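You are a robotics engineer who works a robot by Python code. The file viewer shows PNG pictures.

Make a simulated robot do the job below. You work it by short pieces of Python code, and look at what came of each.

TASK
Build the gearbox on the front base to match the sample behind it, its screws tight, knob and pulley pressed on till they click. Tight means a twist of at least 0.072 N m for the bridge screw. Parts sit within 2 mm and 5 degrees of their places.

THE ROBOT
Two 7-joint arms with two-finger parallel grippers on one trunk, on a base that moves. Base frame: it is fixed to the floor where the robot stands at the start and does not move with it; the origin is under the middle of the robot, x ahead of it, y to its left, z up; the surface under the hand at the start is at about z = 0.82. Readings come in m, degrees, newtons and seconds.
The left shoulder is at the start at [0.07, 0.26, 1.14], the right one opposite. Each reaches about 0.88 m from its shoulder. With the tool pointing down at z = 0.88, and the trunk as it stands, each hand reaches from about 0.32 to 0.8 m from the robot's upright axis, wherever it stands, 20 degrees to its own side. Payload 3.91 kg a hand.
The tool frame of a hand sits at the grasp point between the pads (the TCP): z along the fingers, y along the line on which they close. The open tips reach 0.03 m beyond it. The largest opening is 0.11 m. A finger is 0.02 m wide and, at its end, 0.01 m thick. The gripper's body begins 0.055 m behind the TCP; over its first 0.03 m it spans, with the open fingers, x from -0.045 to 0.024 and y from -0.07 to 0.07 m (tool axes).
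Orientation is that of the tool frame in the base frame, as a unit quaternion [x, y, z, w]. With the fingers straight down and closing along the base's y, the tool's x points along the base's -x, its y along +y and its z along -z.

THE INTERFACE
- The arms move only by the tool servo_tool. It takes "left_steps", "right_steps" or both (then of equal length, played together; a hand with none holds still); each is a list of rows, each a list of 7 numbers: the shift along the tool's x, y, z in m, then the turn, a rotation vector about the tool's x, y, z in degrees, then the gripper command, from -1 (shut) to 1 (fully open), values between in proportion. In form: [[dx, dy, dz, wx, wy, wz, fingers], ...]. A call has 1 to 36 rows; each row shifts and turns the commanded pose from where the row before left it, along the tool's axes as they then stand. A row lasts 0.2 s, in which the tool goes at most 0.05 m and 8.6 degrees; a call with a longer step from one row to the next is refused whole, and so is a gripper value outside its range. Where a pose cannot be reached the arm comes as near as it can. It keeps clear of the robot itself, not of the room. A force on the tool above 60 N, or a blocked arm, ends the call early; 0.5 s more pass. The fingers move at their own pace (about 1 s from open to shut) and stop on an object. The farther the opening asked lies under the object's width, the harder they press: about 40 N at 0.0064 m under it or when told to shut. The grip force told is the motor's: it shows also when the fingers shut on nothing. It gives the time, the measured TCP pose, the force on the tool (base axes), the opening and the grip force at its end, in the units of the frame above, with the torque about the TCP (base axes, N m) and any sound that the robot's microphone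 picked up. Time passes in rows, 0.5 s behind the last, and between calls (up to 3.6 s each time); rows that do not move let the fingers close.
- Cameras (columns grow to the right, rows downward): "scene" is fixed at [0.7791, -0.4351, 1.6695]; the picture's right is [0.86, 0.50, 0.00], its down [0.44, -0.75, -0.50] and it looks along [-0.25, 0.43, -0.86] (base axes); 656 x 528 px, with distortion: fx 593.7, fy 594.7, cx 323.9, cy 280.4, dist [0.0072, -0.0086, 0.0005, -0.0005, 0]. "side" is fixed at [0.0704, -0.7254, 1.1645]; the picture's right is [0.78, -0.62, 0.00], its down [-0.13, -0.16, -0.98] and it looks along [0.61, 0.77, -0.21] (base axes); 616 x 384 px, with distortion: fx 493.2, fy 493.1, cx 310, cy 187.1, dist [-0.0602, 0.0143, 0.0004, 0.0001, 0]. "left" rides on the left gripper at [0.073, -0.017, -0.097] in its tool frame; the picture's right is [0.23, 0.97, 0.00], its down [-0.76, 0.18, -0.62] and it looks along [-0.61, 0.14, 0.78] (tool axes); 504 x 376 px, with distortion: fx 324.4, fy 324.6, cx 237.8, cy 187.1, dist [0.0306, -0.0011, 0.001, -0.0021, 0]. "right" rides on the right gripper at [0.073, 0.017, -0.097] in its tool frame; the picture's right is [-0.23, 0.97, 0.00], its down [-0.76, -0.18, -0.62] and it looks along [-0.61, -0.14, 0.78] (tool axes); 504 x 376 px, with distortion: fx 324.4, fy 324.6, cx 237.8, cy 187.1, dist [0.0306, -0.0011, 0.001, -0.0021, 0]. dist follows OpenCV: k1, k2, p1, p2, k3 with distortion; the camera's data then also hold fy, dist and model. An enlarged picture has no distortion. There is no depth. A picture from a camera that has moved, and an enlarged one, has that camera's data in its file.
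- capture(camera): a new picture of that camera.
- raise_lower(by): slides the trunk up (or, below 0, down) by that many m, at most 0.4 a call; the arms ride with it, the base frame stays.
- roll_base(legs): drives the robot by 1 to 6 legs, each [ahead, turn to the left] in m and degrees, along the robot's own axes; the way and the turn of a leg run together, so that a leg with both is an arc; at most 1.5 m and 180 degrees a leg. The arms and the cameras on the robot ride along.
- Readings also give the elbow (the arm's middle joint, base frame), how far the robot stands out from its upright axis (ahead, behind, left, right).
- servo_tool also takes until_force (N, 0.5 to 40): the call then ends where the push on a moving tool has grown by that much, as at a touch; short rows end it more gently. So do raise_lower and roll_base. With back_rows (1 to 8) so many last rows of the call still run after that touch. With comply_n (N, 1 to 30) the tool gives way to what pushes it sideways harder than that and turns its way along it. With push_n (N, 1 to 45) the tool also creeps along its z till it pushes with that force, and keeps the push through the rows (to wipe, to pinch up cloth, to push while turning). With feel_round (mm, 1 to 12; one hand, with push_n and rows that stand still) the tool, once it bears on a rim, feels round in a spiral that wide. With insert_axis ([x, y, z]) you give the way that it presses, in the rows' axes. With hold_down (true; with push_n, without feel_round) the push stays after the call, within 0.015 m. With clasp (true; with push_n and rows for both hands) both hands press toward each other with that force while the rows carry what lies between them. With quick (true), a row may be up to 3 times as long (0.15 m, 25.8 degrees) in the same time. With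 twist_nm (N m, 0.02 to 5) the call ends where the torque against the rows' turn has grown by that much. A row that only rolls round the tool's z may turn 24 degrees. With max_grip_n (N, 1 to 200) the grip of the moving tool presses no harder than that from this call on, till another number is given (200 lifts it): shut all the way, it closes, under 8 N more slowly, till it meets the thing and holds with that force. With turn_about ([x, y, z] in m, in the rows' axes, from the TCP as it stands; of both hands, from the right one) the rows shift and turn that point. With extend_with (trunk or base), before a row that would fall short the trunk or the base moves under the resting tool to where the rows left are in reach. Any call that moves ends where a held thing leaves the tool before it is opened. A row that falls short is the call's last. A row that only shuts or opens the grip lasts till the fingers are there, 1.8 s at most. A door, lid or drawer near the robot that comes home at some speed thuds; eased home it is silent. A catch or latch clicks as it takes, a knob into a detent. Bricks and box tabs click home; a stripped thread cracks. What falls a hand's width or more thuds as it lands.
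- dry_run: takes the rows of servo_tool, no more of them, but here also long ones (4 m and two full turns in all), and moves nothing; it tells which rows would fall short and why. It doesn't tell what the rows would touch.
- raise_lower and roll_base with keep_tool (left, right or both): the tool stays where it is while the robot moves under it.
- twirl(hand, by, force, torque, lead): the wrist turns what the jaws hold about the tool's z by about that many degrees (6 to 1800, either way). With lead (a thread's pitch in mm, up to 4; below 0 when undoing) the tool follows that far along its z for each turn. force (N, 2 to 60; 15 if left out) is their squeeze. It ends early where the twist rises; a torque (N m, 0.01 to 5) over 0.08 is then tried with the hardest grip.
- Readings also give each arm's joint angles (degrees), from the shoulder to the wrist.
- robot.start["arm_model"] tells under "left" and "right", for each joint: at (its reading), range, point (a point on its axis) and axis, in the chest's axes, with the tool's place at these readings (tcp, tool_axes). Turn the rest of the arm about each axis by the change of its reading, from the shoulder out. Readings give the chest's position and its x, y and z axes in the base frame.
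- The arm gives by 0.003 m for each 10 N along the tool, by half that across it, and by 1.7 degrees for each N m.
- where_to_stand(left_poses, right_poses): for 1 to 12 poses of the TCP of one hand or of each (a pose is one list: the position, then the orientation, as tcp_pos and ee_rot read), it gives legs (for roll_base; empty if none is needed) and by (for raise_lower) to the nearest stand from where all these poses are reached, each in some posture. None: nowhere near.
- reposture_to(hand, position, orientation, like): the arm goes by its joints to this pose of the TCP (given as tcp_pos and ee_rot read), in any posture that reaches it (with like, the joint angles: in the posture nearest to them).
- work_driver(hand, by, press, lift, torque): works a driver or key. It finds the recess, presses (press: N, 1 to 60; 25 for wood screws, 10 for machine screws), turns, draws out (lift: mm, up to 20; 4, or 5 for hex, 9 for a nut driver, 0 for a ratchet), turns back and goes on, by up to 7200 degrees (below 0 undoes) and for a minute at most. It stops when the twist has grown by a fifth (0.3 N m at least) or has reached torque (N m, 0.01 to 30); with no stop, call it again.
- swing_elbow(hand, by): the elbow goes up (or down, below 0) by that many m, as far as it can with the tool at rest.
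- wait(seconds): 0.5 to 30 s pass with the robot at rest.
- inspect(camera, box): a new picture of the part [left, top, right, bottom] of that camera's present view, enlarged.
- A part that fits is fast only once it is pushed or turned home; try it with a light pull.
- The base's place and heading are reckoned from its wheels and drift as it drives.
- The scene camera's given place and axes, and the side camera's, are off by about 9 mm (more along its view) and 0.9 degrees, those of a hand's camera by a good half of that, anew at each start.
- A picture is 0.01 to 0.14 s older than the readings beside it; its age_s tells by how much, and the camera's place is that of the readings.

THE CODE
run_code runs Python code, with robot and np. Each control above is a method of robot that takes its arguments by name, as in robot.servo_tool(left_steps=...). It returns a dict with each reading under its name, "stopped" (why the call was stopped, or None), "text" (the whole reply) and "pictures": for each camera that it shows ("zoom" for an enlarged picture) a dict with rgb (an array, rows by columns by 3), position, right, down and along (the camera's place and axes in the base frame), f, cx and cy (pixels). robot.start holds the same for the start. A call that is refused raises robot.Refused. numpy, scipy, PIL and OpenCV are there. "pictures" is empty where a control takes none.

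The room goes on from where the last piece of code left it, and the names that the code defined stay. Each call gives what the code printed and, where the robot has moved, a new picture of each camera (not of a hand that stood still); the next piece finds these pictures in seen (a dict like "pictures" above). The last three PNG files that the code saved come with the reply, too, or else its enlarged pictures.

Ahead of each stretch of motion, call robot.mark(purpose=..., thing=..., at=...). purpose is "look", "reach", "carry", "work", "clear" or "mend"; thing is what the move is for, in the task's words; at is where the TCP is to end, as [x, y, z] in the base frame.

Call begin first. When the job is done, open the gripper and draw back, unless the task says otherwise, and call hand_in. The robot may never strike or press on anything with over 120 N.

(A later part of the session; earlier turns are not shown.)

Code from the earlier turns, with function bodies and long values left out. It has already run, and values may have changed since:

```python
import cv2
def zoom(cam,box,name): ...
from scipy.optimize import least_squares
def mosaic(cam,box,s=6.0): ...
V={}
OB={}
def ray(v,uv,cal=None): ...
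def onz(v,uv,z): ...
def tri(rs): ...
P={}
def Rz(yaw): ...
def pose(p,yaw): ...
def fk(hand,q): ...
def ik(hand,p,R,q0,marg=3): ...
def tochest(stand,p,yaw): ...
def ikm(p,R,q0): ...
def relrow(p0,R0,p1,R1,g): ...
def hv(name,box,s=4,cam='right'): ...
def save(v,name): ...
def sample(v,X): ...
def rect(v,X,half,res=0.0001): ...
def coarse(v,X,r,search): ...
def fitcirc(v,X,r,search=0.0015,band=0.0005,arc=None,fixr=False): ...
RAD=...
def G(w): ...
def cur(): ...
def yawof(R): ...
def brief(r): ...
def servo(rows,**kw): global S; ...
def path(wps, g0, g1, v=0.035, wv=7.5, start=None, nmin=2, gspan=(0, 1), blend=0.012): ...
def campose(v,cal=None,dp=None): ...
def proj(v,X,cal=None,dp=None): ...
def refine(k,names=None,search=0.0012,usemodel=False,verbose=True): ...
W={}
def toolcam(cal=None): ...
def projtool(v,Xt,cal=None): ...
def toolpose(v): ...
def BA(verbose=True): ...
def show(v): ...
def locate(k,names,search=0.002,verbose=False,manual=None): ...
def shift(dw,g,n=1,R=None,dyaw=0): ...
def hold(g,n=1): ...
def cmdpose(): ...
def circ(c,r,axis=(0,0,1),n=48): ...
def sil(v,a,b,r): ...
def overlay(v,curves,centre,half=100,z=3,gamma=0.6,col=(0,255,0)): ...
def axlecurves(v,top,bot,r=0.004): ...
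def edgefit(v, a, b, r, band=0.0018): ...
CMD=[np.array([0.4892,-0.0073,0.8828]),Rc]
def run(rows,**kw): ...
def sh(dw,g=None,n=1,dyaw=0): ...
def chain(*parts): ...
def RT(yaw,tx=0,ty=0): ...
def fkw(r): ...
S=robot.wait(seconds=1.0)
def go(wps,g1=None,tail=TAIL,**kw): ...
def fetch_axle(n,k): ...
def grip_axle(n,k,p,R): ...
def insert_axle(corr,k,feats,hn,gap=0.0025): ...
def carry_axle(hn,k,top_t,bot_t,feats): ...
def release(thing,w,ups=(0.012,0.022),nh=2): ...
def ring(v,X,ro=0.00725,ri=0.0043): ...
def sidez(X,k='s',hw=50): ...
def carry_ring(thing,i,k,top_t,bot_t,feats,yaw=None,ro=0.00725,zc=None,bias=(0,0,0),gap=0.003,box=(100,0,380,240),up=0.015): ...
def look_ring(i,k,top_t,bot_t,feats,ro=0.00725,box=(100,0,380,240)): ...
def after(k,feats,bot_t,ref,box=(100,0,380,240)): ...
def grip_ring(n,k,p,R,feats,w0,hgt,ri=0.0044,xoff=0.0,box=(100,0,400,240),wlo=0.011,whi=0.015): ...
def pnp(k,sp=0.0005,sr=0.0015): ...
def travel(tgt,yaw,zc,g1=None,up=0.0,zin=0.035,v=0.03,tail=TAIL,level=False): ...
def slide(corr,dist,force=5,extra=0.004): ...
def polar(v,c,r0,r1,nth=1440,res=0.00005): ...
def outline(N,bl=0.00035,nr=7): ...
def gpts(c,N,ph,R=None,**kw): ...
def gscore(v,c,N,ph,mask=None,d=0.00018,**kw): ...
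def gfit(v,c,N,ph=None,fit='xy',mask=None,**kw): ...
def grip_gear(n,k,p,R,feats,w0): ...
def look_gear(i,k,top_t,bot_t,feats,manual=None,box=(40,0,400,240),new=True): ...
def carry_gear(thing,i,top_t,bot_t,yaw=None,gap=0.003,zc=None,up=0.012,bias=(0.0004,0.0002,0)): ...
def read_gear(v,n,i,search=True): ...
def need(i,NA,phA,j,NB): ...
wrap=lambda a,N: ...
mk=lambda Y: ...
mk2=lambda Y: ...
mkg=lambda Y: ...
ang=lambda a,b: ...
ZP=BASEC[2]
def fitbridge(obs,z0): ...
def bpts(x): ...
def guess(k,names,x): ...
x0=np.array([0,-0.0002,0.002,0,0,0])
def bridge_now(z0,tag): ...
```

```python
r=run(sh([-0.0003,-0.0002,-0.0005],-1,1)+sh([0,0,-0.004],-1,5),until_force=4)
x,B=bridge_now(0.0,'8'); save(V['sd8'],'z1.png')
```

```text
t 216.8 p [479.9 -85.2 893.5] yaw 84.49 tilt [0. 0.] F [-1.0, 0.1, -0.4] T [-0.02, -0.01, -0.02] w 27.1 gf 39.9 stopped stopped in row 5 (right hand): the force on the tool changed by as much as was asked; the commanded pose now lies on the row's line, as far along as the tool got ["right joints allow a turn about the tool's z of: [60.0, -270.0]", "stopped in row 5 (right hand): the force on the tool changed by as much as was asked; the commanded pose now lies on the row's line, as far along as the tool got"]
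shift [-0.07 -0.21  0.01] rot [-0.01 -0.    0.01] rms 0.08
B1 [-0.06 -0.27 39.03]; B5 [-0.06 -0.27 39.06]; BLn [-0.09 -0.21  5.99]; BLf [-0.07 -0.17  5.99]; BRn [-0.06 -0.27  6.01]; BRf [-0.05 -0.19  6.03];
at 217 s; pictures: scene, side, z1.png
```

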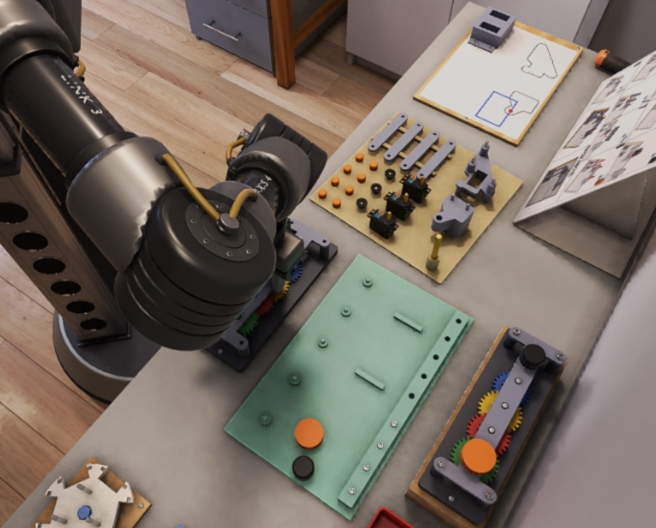

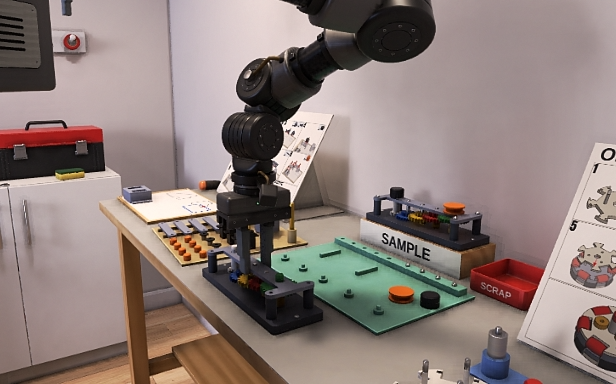

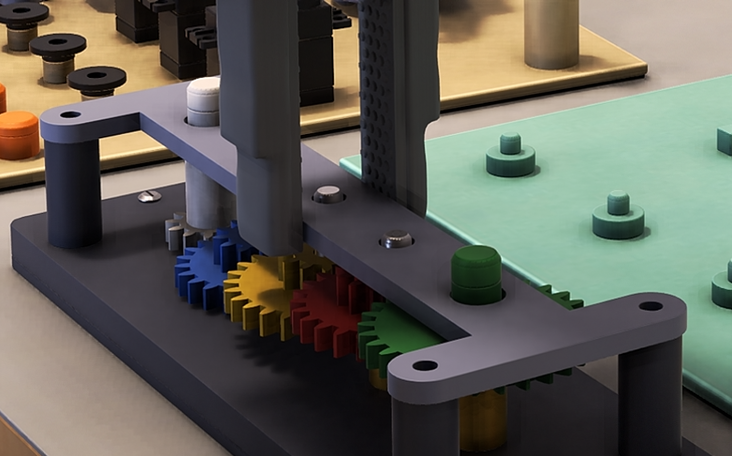

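```python
V['ss']=mosaic('side',[398,255,468,298],6); v=V['ss']
RK=0.83778
for k,ns in(('r35',['S4']),('r31',['S3']),('r5',['S1']),('r2',['S1','S2']),('scene0',['S1','S2','S3','S4']),('r1',['S1','S2','S3','S4']),('r28',['S2','S3'])):
    for n in ns:
        X,rr,e=fitcirc(V[k],P[n],0.0037,0.0005,0.0004); print(k,n,np.round((X-P[n])*1000,2),round(rr*1000,2),round(e,3))
print([np.round(P[f'S{i}']*1000,2) for i in range(1,5)])
cs=[]
for i in range(1,5):
    c=P[f'S{i}']; cs+=[circ(c,0.0037),circ([c[0],c[1],RK],0.00475)]
a=overlay(v,cs,P['S3'],70,6,0.9); b=overlay(V['r35'],cs,P['S4'],84,5,0.9)
save(np.hstack([a,b]),'z1.png')
```

```text
r35 S4 [0.22 0.21 0.  ] 3.63 0.001
r31 S3 [0.67 0.14 0.  ] 3.64 0.017
r5 S1 [-0.91  0.64  0.  ] 3.61 0.085
r2 S1 [0.32 0.04 0.  ] 3.63 0.017
r2 S2 [ 0.41 -0.02  0.  ] 3.63 0.016
scene0 S1 [0.08 0.17 0.  ] 3.66 0.018
scene0 S2 [0.17 0.16 0.  ] 3.67 0.018
scene0 S3 [0.17 0.11 0.  ] 3.67 0.018
scene0 S4 [0.08 0.13 0.  ] 3.66 0.018
r1 S1 [-0.71  0.34  0.  ] 3.8 0.122
r1 S2 [-0.48  0.64  0.  ] 3.76 0.142
r1 S3 [ 0.45 -0.16  0.  ] 3.58 0.041
r1 S4 [ 0.38 -0.21  0.  ] 3.59 0.025
r28 S2 [0.52 0.33 0.  ] 3.62 0.013
r28 S3 [0.49 0.15 0.  ] 3.63 0.016
[array([ 743.98, -187.96,  841.46]), array([ 740.26, -223.75,  841.45]), array([ 736.6 , -259.57,  841.45]), array([ 733.04, -295.4 ,  841.45])]
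at 217 s; pictures: z1.png
```

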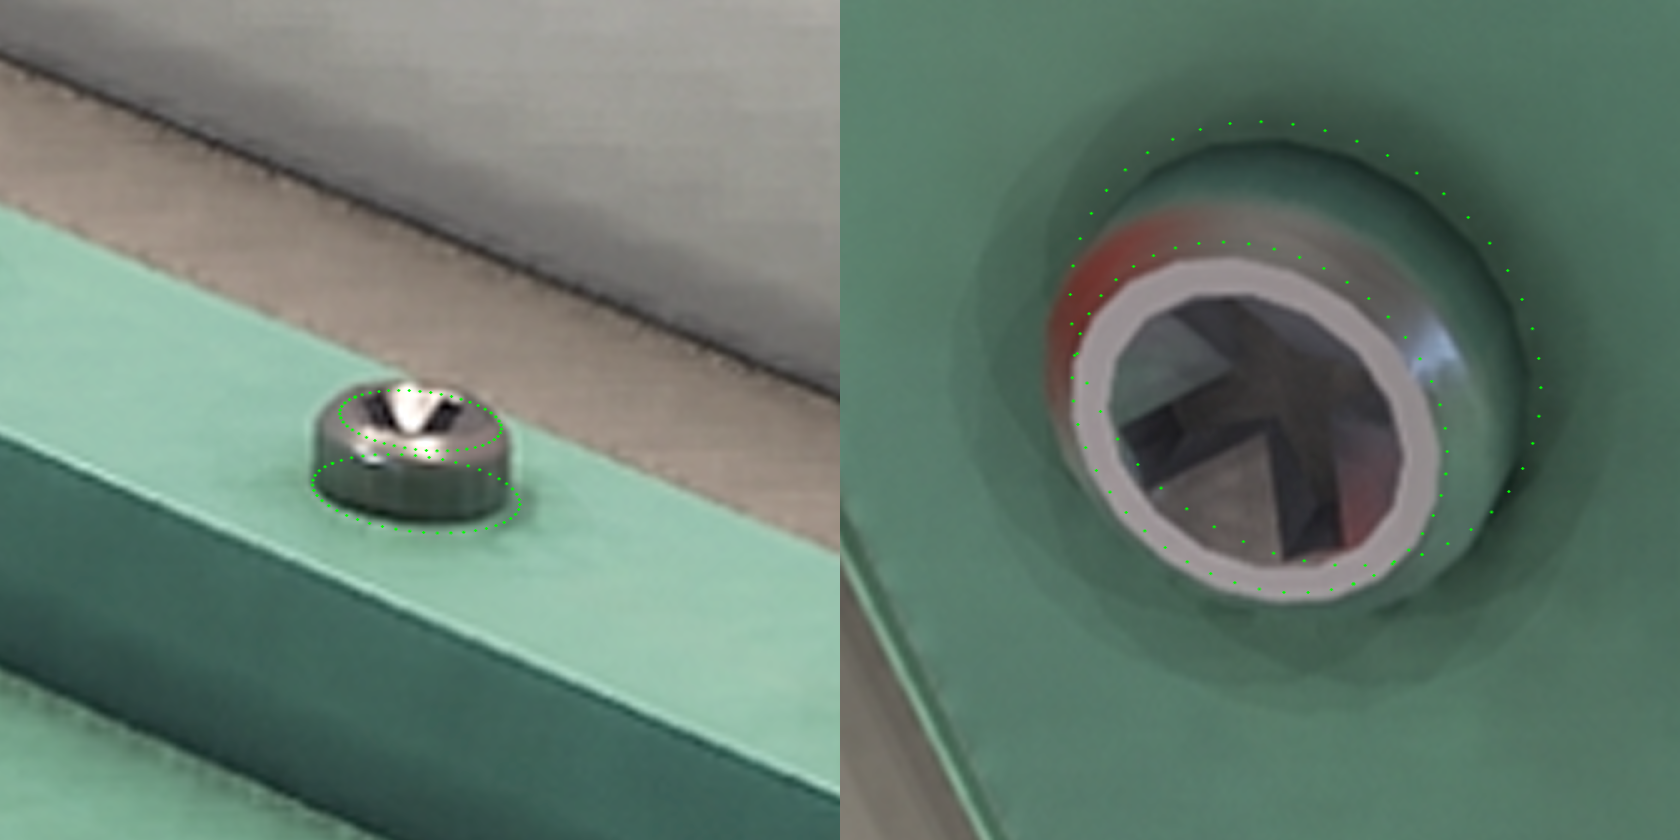

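```python
for i in range(1,5): RAD[f'S{i}']=0.00363; P[f'S{i}']=P[f'S{i}']+[0.0002,0.0001,0.0003]
for k,ns in(('r35',['S4']),('r31',['S3']),('r2',['S1','S2']),('scene0',['S1','S2','S3','S4']),('r1',['S3','S4']),('r28',['S2','S3']),('r27',[]),('right0',['S2','S3','S4'])):
    refine(k,ns,0.0005,True)
for k in('side0','r1','right0'):
    for i in range(1,5):
        if W.get((k,f'S{i}'),1.5)>1: OB[k].pop(f'S{i}',None)
def triN(n):
    ks=[k for k in OB if n in OB[k] and W.get((k,n),1.5)<1]
    s=least_squares(lambda X:np.concatenate([proj(V[k],X)-OB[k][n] for k in ks]+[[(X[2]-0.84178)/0.0001]]),P[n],x_scale=0.001)
    print(n,ks,np.round(s.x*1000,2),np.round(s.fun,1)); return s.x
for i in range(1,5): P[f'S{i}']=triN(f'S{i}')
CMD[0]=np.array([0.4812,-0.0848,0.8941]); CMD[1]=RT(84.35,0.0,-0.05)
release('bridge',0.036,ups=(0.010,0.020))
a=P['S1']; tg=[a[0],a[1],RK+0.003+0.03]
robot.mark(purpose='reach',thing='bridge screw',at=[float(a[0]),float(a[1]),0.868])
run(travel(tg,84.3,0.932,G(0.018),zin=0.035,level=True))
hv('r67',[130,0,330,240],5); p,R=locate('r67',['S1','S2','R5','R4'],verbose=True)
print('cmd',np.round(CMD[0]*1000,2),'in tool',np.round(R.inv().apply(a-p)*1000,2)); save(V['r67'],'z1.png'); save(sidez(a+[0,0,0.02]),'z2.png')
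```

```text
r35 S4:ok d[-0.12  0.02] r3.62 e0.001
r31 S3:ok d[ 0.21 -0.  ] r3.63 e0.016
r2 S1:ok d[ 0.   -0.06] r3.63 e0.020; S2:ok d[ 0.09 -0.08] r3.63 e0.013
scene0 S1:ok d[-0.1  -0.02] r3.66 e0.014; S2:ok d[-0.02 -0.02] r3.67 e0.022; S3:ok d[-0.02 -0.06] r3.67 e0.020; S4:ok d[-0.1  -0.03] r3.66 e0.020
r1 S3:ok d[ 0.09 -0.16] r3.59 e0.025; S4:ok d[ 0.03 -0.18] r3.59 e0.027
r28 S2:ok d[0.14 0.02] r3.61 e0.001; S3:ok d[ 0.11 -0.07] r3.63 e0.002
r27 tall:ok d[0.   0.03] r7.31 e0.027; short:ok d[-0.    0.05] r7.39 e0.023; BRn:ok d[-0.    0.03] r3.04 e0.024; BRf:ok d[ 0.01 -0.06] r3.01 e0.024; pulley:ok d[ 0.   -0.04] r19.93 e0.000
right0 S2:BAD d[ 0.2  -0.48] r3.20 e0.064; S3:BAD d[ 0.47 -0.64] r3.41 e0.098; S4:BAD d[ 0.01 -0.49] r3.20 e0.041
S1 ['scene0', 'r2'] [ 744.13 -187.91  841.78] [ 0.2  0.2  0.2 -0.1  0. ]
S2 ['scene0', 'r2', 'r28'] [ 740.53 -223.69  841.8 ] [ 0.3  0.2  0.2  0.1  0.2 -0.3  0.2]
S3 ['scene0', 'r1', 'r28', 'r31'] [ 736.89 -259.52  841.8 ] [ 0.5  0.2  0.3  0.1  0.   0.3 -0.5 -0.4  0.2]
S4 ['scene0', 'r1', 'r35'] [ 733.12 -295.31  841.79] [-0.  -0.2  0.4 -0.4 -0.2 -0.1  0.1]
t 218.3 p [480.9 -85.8 925.1] yaw 84.25 tilt [ 0.24 -0.09] F [-0.9, 1.2, 0.1] T [0.02, 0.01, 0.02] w 35.5 gf 0.0 stopped None ["right joints allow a turn about the tool's z of: [60.0, -280.0]"]
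t 222.4 p [ 743.3 -186.8  870.9] yaw 84.57 tilt [0.25 0.07] F [0.0, -0.2, -0.5] T [-0.03, -0.01, -0.02] w 17.5 gf 0.0 stopped None ["right joints allow a turn about the tool's z of: [130.0, -240.0]"]
r67 S1:ok d[ 0.05 -0.99] r3.61 e0.003; S2:ok d[ 0.   -0.96] r3.59 e0.001; R5:ok d[-0.37 -1.06] r4.69 e0.029
r67 {'S1': 1.4, 'S2': 0.2, 'R5': 1.3}
tool [ 744.29 -187.24  871.65] yaw 84.39 tilt [0.23 0.05] reading [ 743.3 -186.8  870.9]
cmd [ 744.13 -187.91  870.78] in tool [ 0.72  0.21 29.86]
at 222 s; pictures: scene, right, side, z1.png, z2.png
```

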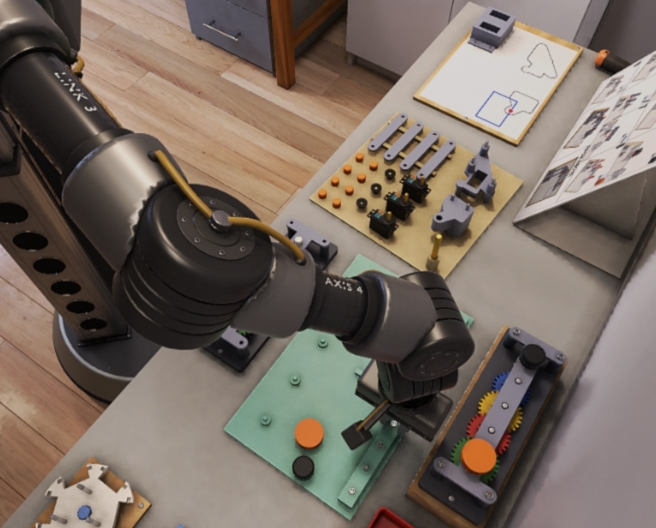

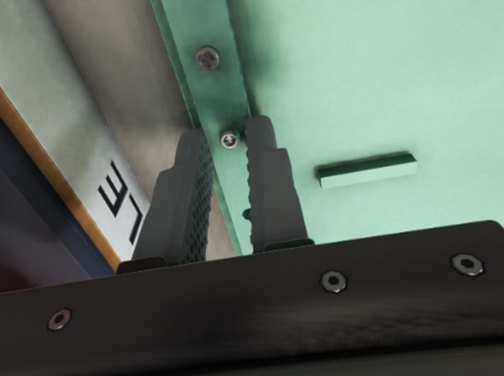

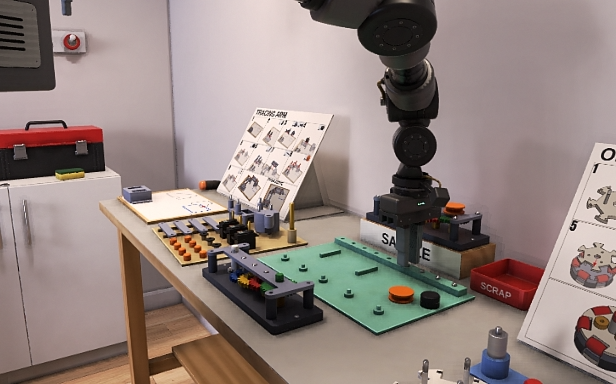

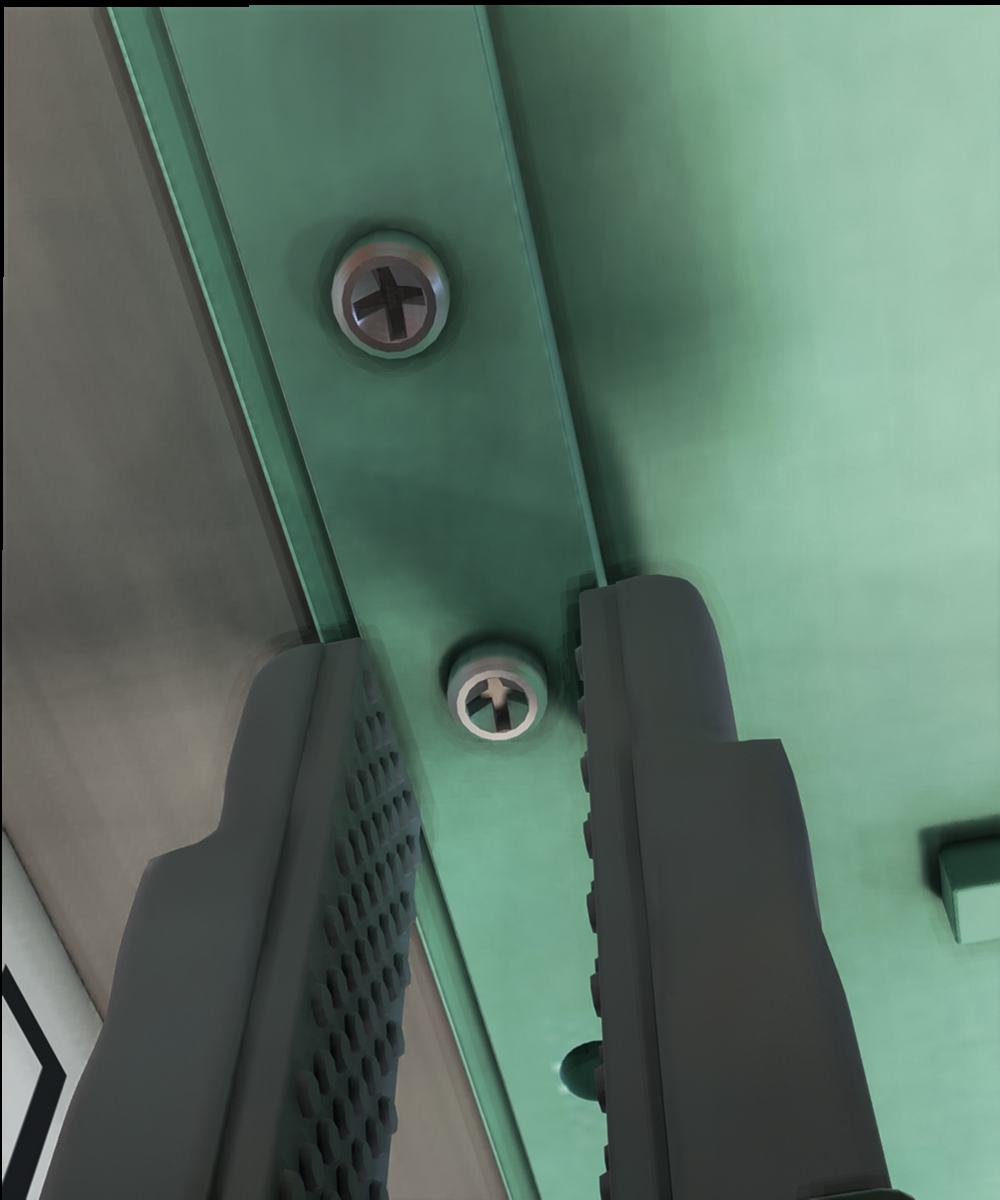

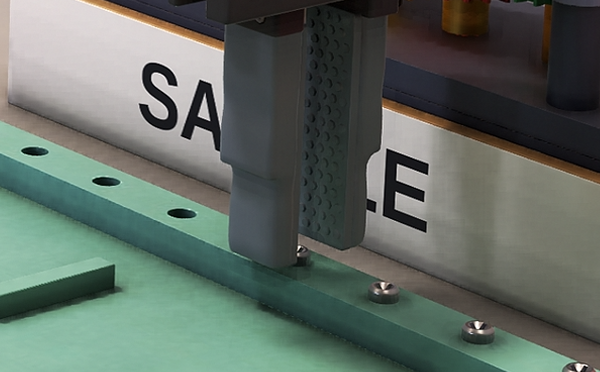

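```python
r=run(sh([-0.0002,-0.0006,-0.0015],G(0.016))+sh([0,0,-0.005],G(0.016),7),until_force=2.5)
hv('r68',[170,20,290,190],5); p,R=locate('r68',['S1','S2'],verbose=True)
print('cmd',np.round(CMD[0]*1000,2),'in tool',np.round(R.inv().apply(a-p)*1000,2)); save(V['r68'],'z1.png'); save(sidez(a+[0,0,0.02]),'z2.png')
```

```text
t 224.4 p [ 742.9 -188.6  868.1] yaw 84.49 tilt [ 0.24 -0.09] F [0.2, -0.3, 0.3] T [0.0, 0.03, 0.01] w 15.7 gf 0.0 stopped stopped in row 7 (right hand): the force on the tool changed by as much as was asked; the commanded pose now lies on the row's line, as far along as the tool got ["right joints allow a turn about the tool's z of: [130.0, -240.0]", "stopped in row 7 (right hand): the force on the tool changed by as much as was asked; the commanded pose now lies on the row's line, as far along as the tool got"]
r68 S1:ok d[0.55 1.05] r3.62 e0.002; S2:ok d[0.56 1.01] r3.60 e0.002
r68 {'S1': 0.1, 'S2': 0.1}
tool [ 743.96 -188.25  867.85] yaw 84.59 tilt [0.22 0.02] reading [ 742.9 -188.6  868.1]
cmd [ 743.93 -188.51  868.1 ] in tool [-0.34 -0.03 26.07]
at 224 s; pictures: scene, right, side, z1.png, z2.png
```

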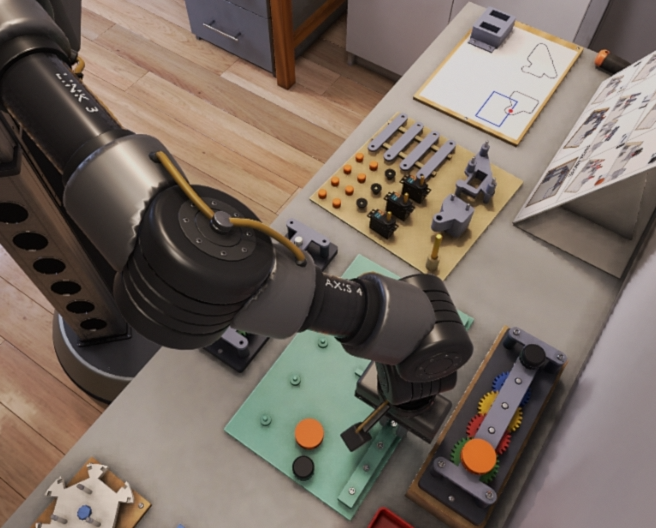

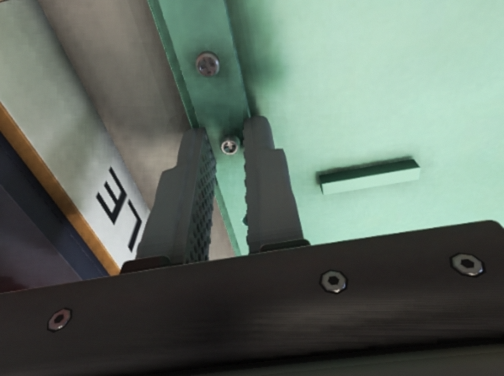

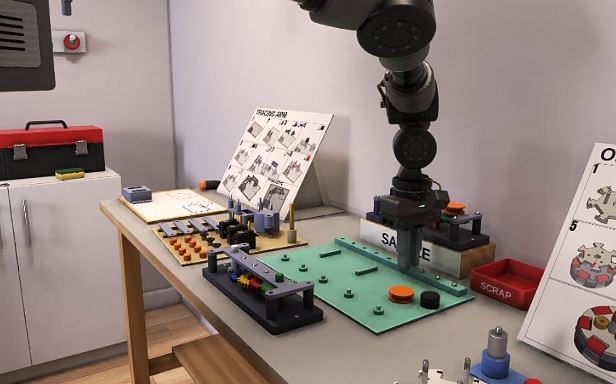

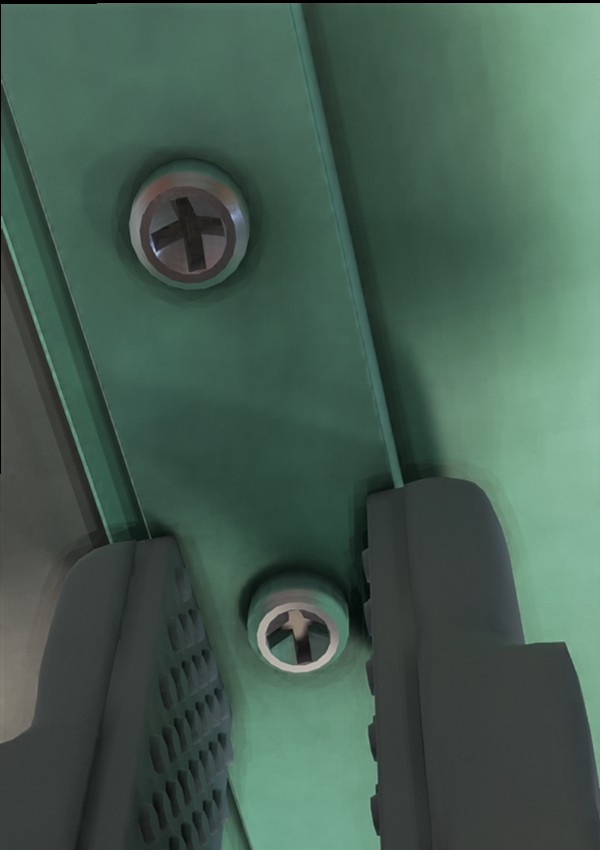

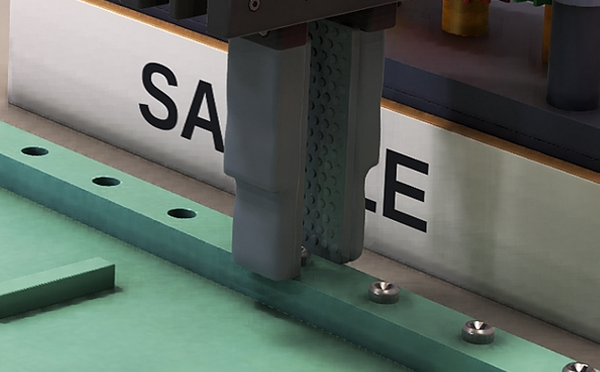

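```python
BR=ZP+0.006
for n in('Ln','Lf','Rn','Rf'): P['Q'+n]=B['B'+n].copy(); RAD['Q'+n]=0.003
def screw_in_hand(k,X0):
    v=V[k]; p,R=toolpose(v); X,rr,e=fitcirc(v,X0,0.00363,0.0008,0.0004); t=R.inv().apply(X-p)
    print('head top in tool',np.round(t*1000,2),round(rr*1000,2),round(e,3)); return t
def grip_screw(n,k,feats,corr):
    run(sh([corr[0],corr[1],0.0004],G(0.012))+hold(-1,2))
    hv(k,[170,20,290,190],5); p,R=locate(k,feats); t=screw_in_hand(k,P[n])
    CMD[0]=(CMD[0]+p)/2
    assert 0.006<S['right_gripper_width']<0.0095
    return t,R.inv().apply([0,0,-1])
def carry_screw(post,t,ax,L=0.012,gap=0.004):
    Ra=cur()[1]; tip_t=t+ax*(0.004+L); T=P['P'+post]+[0,0,0.006+gap]
    h=T-Ra.apply(tip_t)+[0.0002,0.0002,0]
    robot.mark(purpose='carry',thing='bridge screw',at=[float(h[0]),float(h[1]),float(h[2]-0.009)])
    run(travel(h,None,0.945,up=0.022,zin=0.022))
CMD[0]=np.array([0.7439,-0.1884,0.8679])
t,ax=grip_screw('S1','r69',['S2'],(0,0.0001))
carry_screw('Rf',t,ax)
hv('r70',[120,0,400,240],5); save(V['r70'],'z1.png'); save(cv2.resize(sidez(P['QRf']+[0,0,0.01])['rgb'],None,fx=2,fy=2,interpolation=cv2.INTER_CUBIC),'z2.png')
p,R=locate('r70',['QRf','QRn'],verbose=True)
```

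```text
t 225.1 p [ 743.  -188.7  868. ] yaw 84.49 tilt [ 0.08 -0.08] F [-0.1, -1.2, 0.7] T [0.01, 0.01, -0.01] w 8.2 gf 39.5 stopped None ["right joints allow a turn about the tool's z of: [130.0, -240.0]"]
r69 {'S2': 0.1}
tool [ 744.06 -188.38  867.66] yaw 84.57 tilt [0.17 0.01] reading [ 743.  -188.7  868. ]
head top in tool [-0.35 -0.04 25.87] 3.61 0.015
t 229.5 p [ 502.1 -197.1  919.5] yaw 84.49 tilt [0.25 0.07] F [-0.7, 0.1, -0.7] T [-0.01, 0.03, 0.0] w 8.0 gf 40.2 stopped None ["right joints allow a turn about the tool's z of: [90.0, -250.0]"]
r70 QRf:ok d[-0.87 -0.2 ] r3.11 e0.042; QRn:ok d[-1.17 -0.37] r3.05 e0.023
r70 {'QRf': 0.4, 'QRn': 0.4}
tool [ 502.59 -196.97  920.09] yaw 84.42 tilt [ 0.17 -0.06] reading [ 502.1 -197.1  919.5]
at 230 s; pictures: scene, right, side, z1.png, z2.png
```

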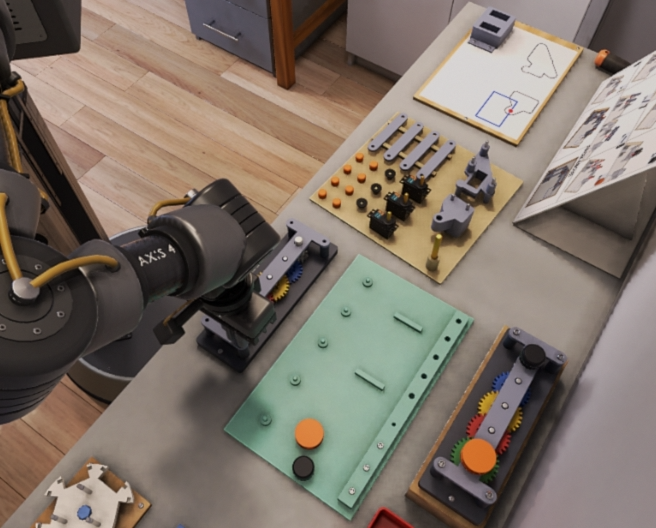

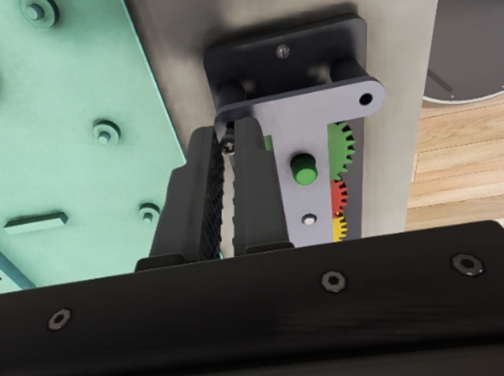

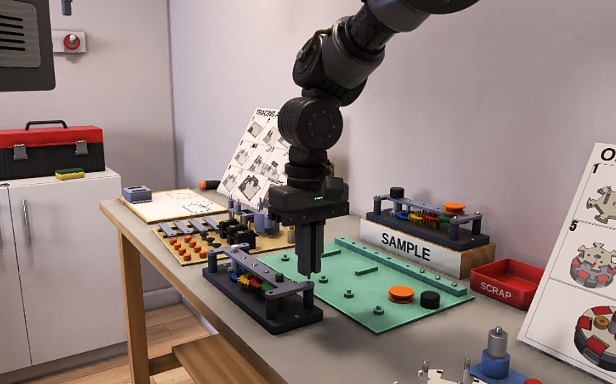

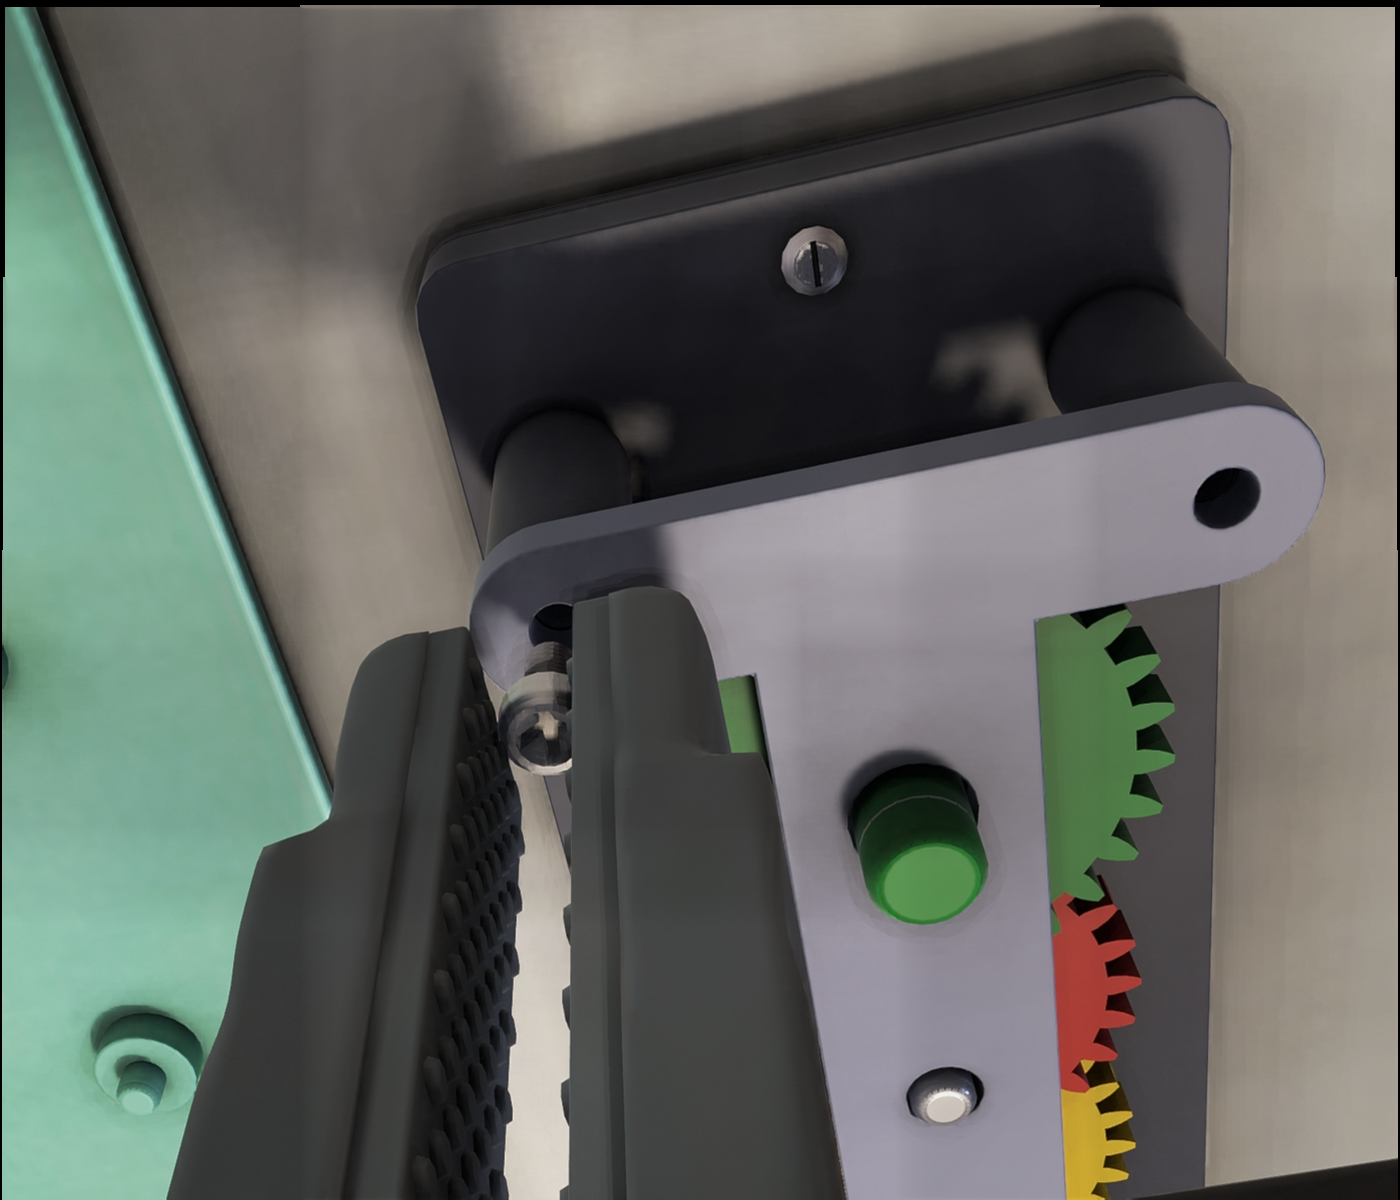

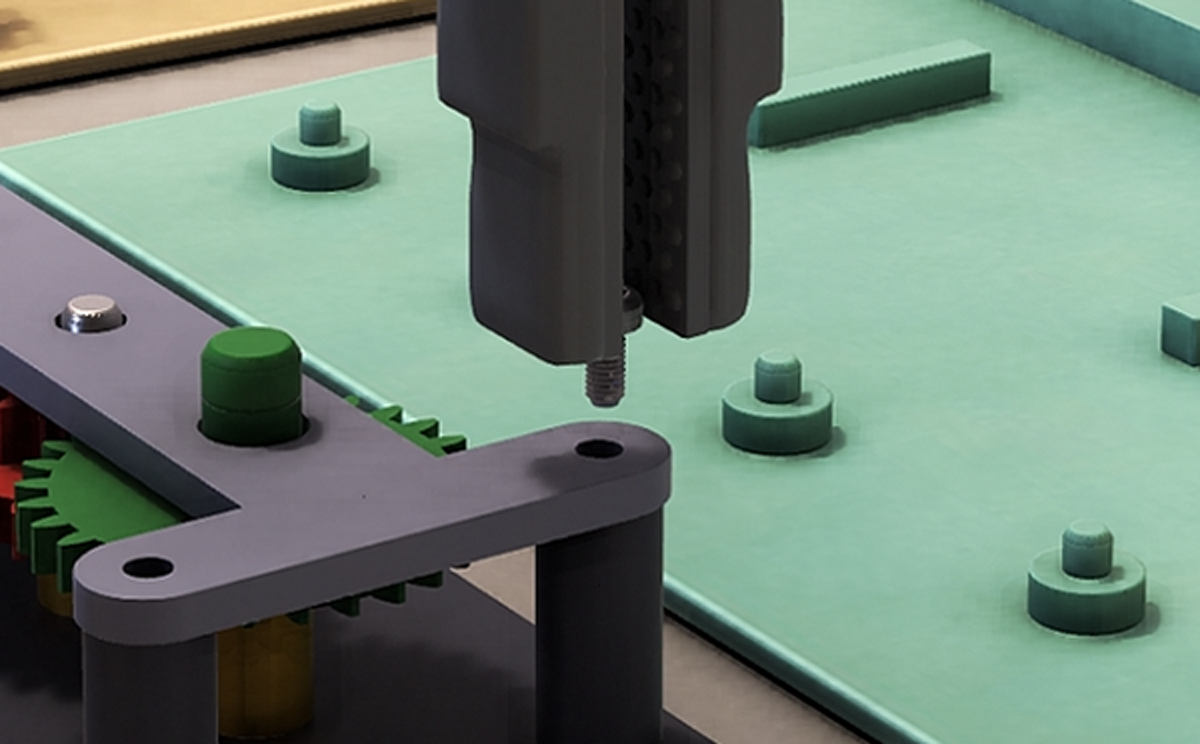

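```python
def screw_view(k,post,t,ax,L,feats):
    p,R=locate(k,feats)
    t2=screw_in_hand(k,p+R.apply(t))
    top=p+R.apply(t); hb=p+R.apply(t+ax*0.004); tip=p+R.apply(t+ax*(0.004+L))
    print('cmd',np.round(CMD[0]*1000,2),'tip-post',np.round((tip-P['P'+post]-[0,0,0.006])*1000,2),'side lateral',np.round(edgefit(V['s'],tip+(hb-tip)*0.15,tip+(hb-tip)*0.45,0.0024,0.001)[0]*1000,2))
    save(np.hstack([overlay(V[kk],sil(V[kk],tip,hb,0.0025)+[circ(tip,0.0018,n=24),circ(top,0.00363),circ(P['Q'+post],0.003)],tip,h_,z_) for kk,h_,z_ in((k,116.7,3),('s',50,7))]),'z1.png')
    return p,R,tip-P['P'+post]-[0,0,0.006]
p,R,e=screw_view('r70','Rf',t,ax,0.011,['QRf','QRn'])
for n in('QRf','QRn'): print(n,np.round((fitcirc(V['s'],P[n],0.003,0.0006)[0]-P[n])*1000,2))
```

```text
r70 {'QRf': 0.4, 'QRn': 0.4}
tool [ 502.59 -196.97  920.09] yaw 84.42 tilt [ 0.17 -0.06] reading [ 502.1 -197.1  919.5]
head top in tool [-0.43 -0.08 25.87] 3.67 0.041
cmd [ 502.3  -195.67  918.95] tip-post [ 0.55 -1.08  6.14] side lateral [-0.43 -0.62]
QRf [-0.2   0.05  0.  ]
QRn [-0.05  0.14  0.  ]
at 230 s; pictures: z1.png
```

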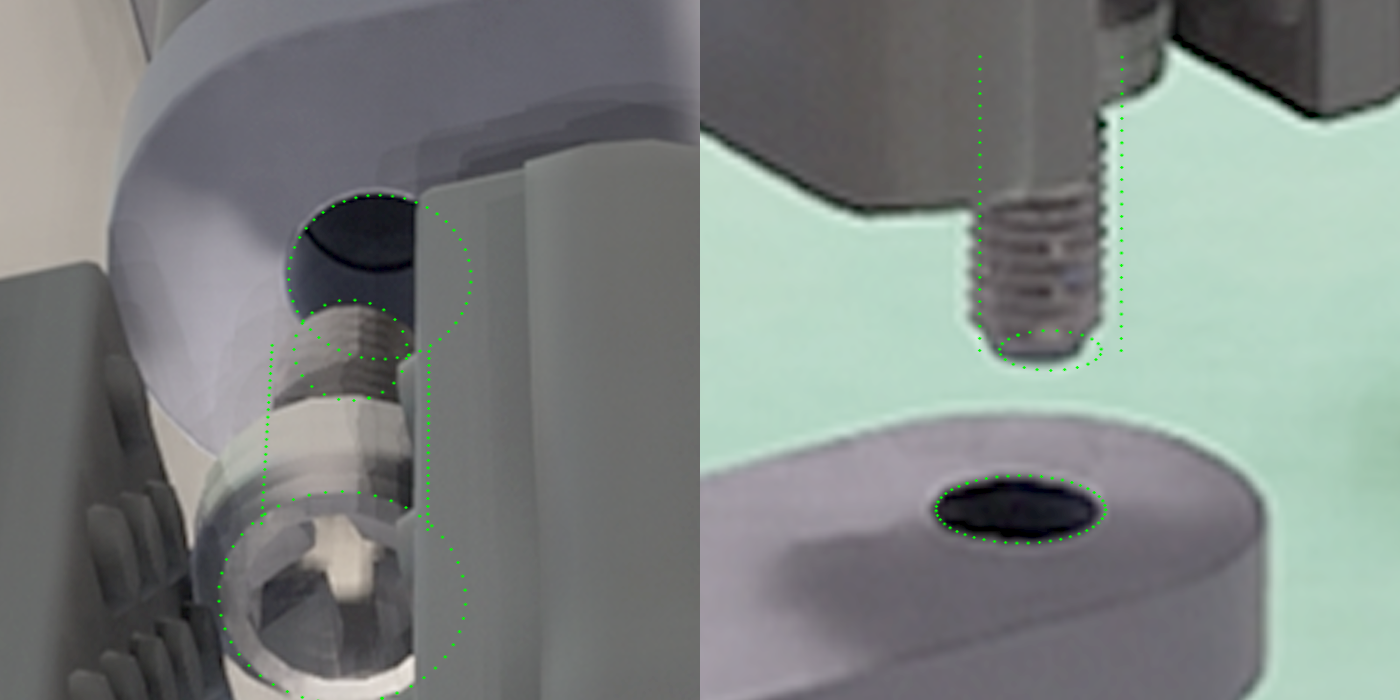

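```python
r=run(sh([-0.0002,0.0003,-0.004],-1,2)+sh([0,0,-0.005],-1,3)+sh([0,0,-0.008],-1,8),until_force=3)
hv('r71',[120,0,400,240],5); sidez(P['QRf']+[0,0,0.01])
p,R,e=screw_view('r71','Rf',t,ax,0.011,['QRn'])
```

```text
t 231.8 p [ 500.4 -196.9  906.2] yaw 84.49 tilt [ 0.24 -0.09] F [1.4, -0.9, 0.5] T [-0.01, -0.04, 0.04] w 8.0 gf 40.2 stopped stopped in row 9 (right hand): the force on the tool changed by as much as was asked; the commanded pose now lies on the row's line, as far along as the tool got ["right joints allow a turn about the tool's z of: [90.0, -250.0]", "stopped in row 9 (right hand): the force on the tool changed by as much as was asked; the commanded pose now lies on the row's line, as far along as the tool got"]
r71 {'QRn': 0.0}
tool [ 501.97 -195.96  907.27] yaw 84.49 tilt [ 0.22 -0.04] reading [ 500.4 -196.9  906.2]
head top in tool [-0.19  0.06 25.87] 3.59 0.017
cmd [ 502.1  -195.37  906.2 ] tip-post [-0.03 -0.07 -6.67] side lateral [ 0.88 -0.2 ]
at 232 s; pictures: scene, right, side, z1.png
```

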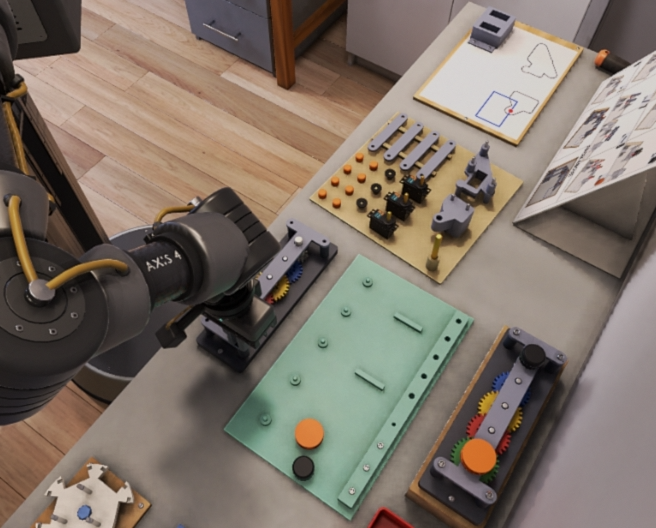

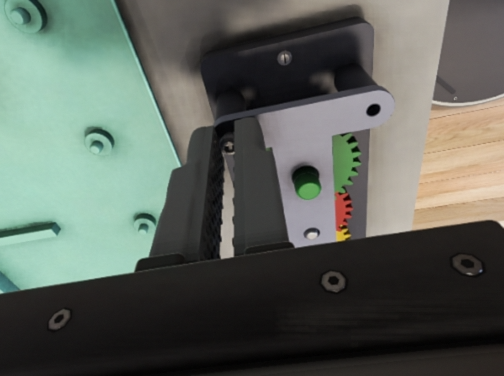

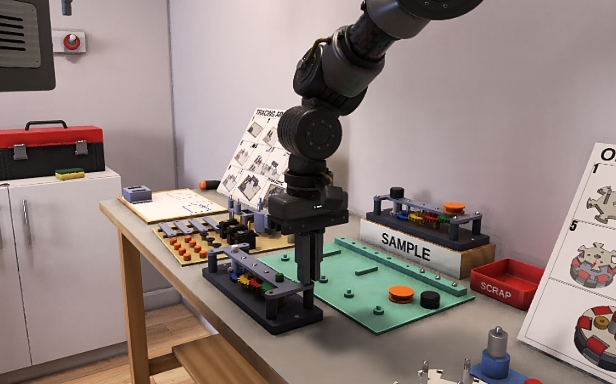

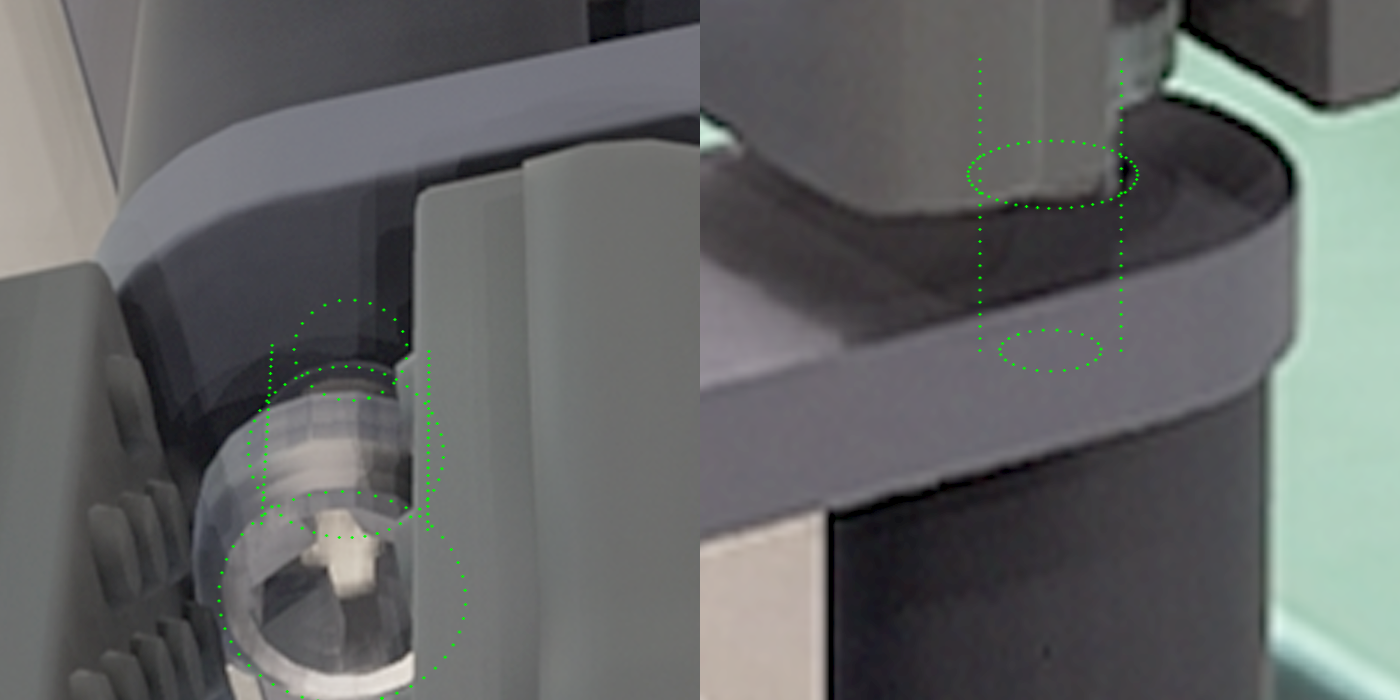

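```python
def twirl(**kw):
    global S
    r=robot.twirl(hand='right',**kw); S=r; brief(r); print({k:v for k,v in r.items() if not k.startswith(('left','right','chest','text','pictures','trunk','stands','robot x','time'))}, r['right_joint angles']); return r
robot.mark(purpose='work',thing='bridge screw',at=[0.5021,-0.1957,0.904])
r=twirl(by=1080,lead=0.8,force=15,torque=0.1)
hv('r72',[120,0,400,240],5); sidez(P['QRf']+[0,0,0.01]); save(V['r72'],'z1.png'); save(cv2.resize(V['s']['rgb'],None,fx=2,fy=2,interpolation=cv2.INTER_CUBIC),'z2.png')
```

```text
t 294.7 p [ 502.6 -196.   904.2] yaw 83.35 tilt [ 0.08 -0.09] F [-0.3, 1.3, 0.0] T [-0.02, 0.01, -0.01] w 15.7 gf 0.1 stopped None ['fingers rolled: 1080.0', 'strokes: 7']
{'stopped': None, 'fingers rolled': 1080.0, 'strokes': 7} [16.4, 80.2, -50.0, 124.4, -66.6, -26.3, 80.6]
at 295 s; pictures: scene, right, side, z1.png, z2.png
```

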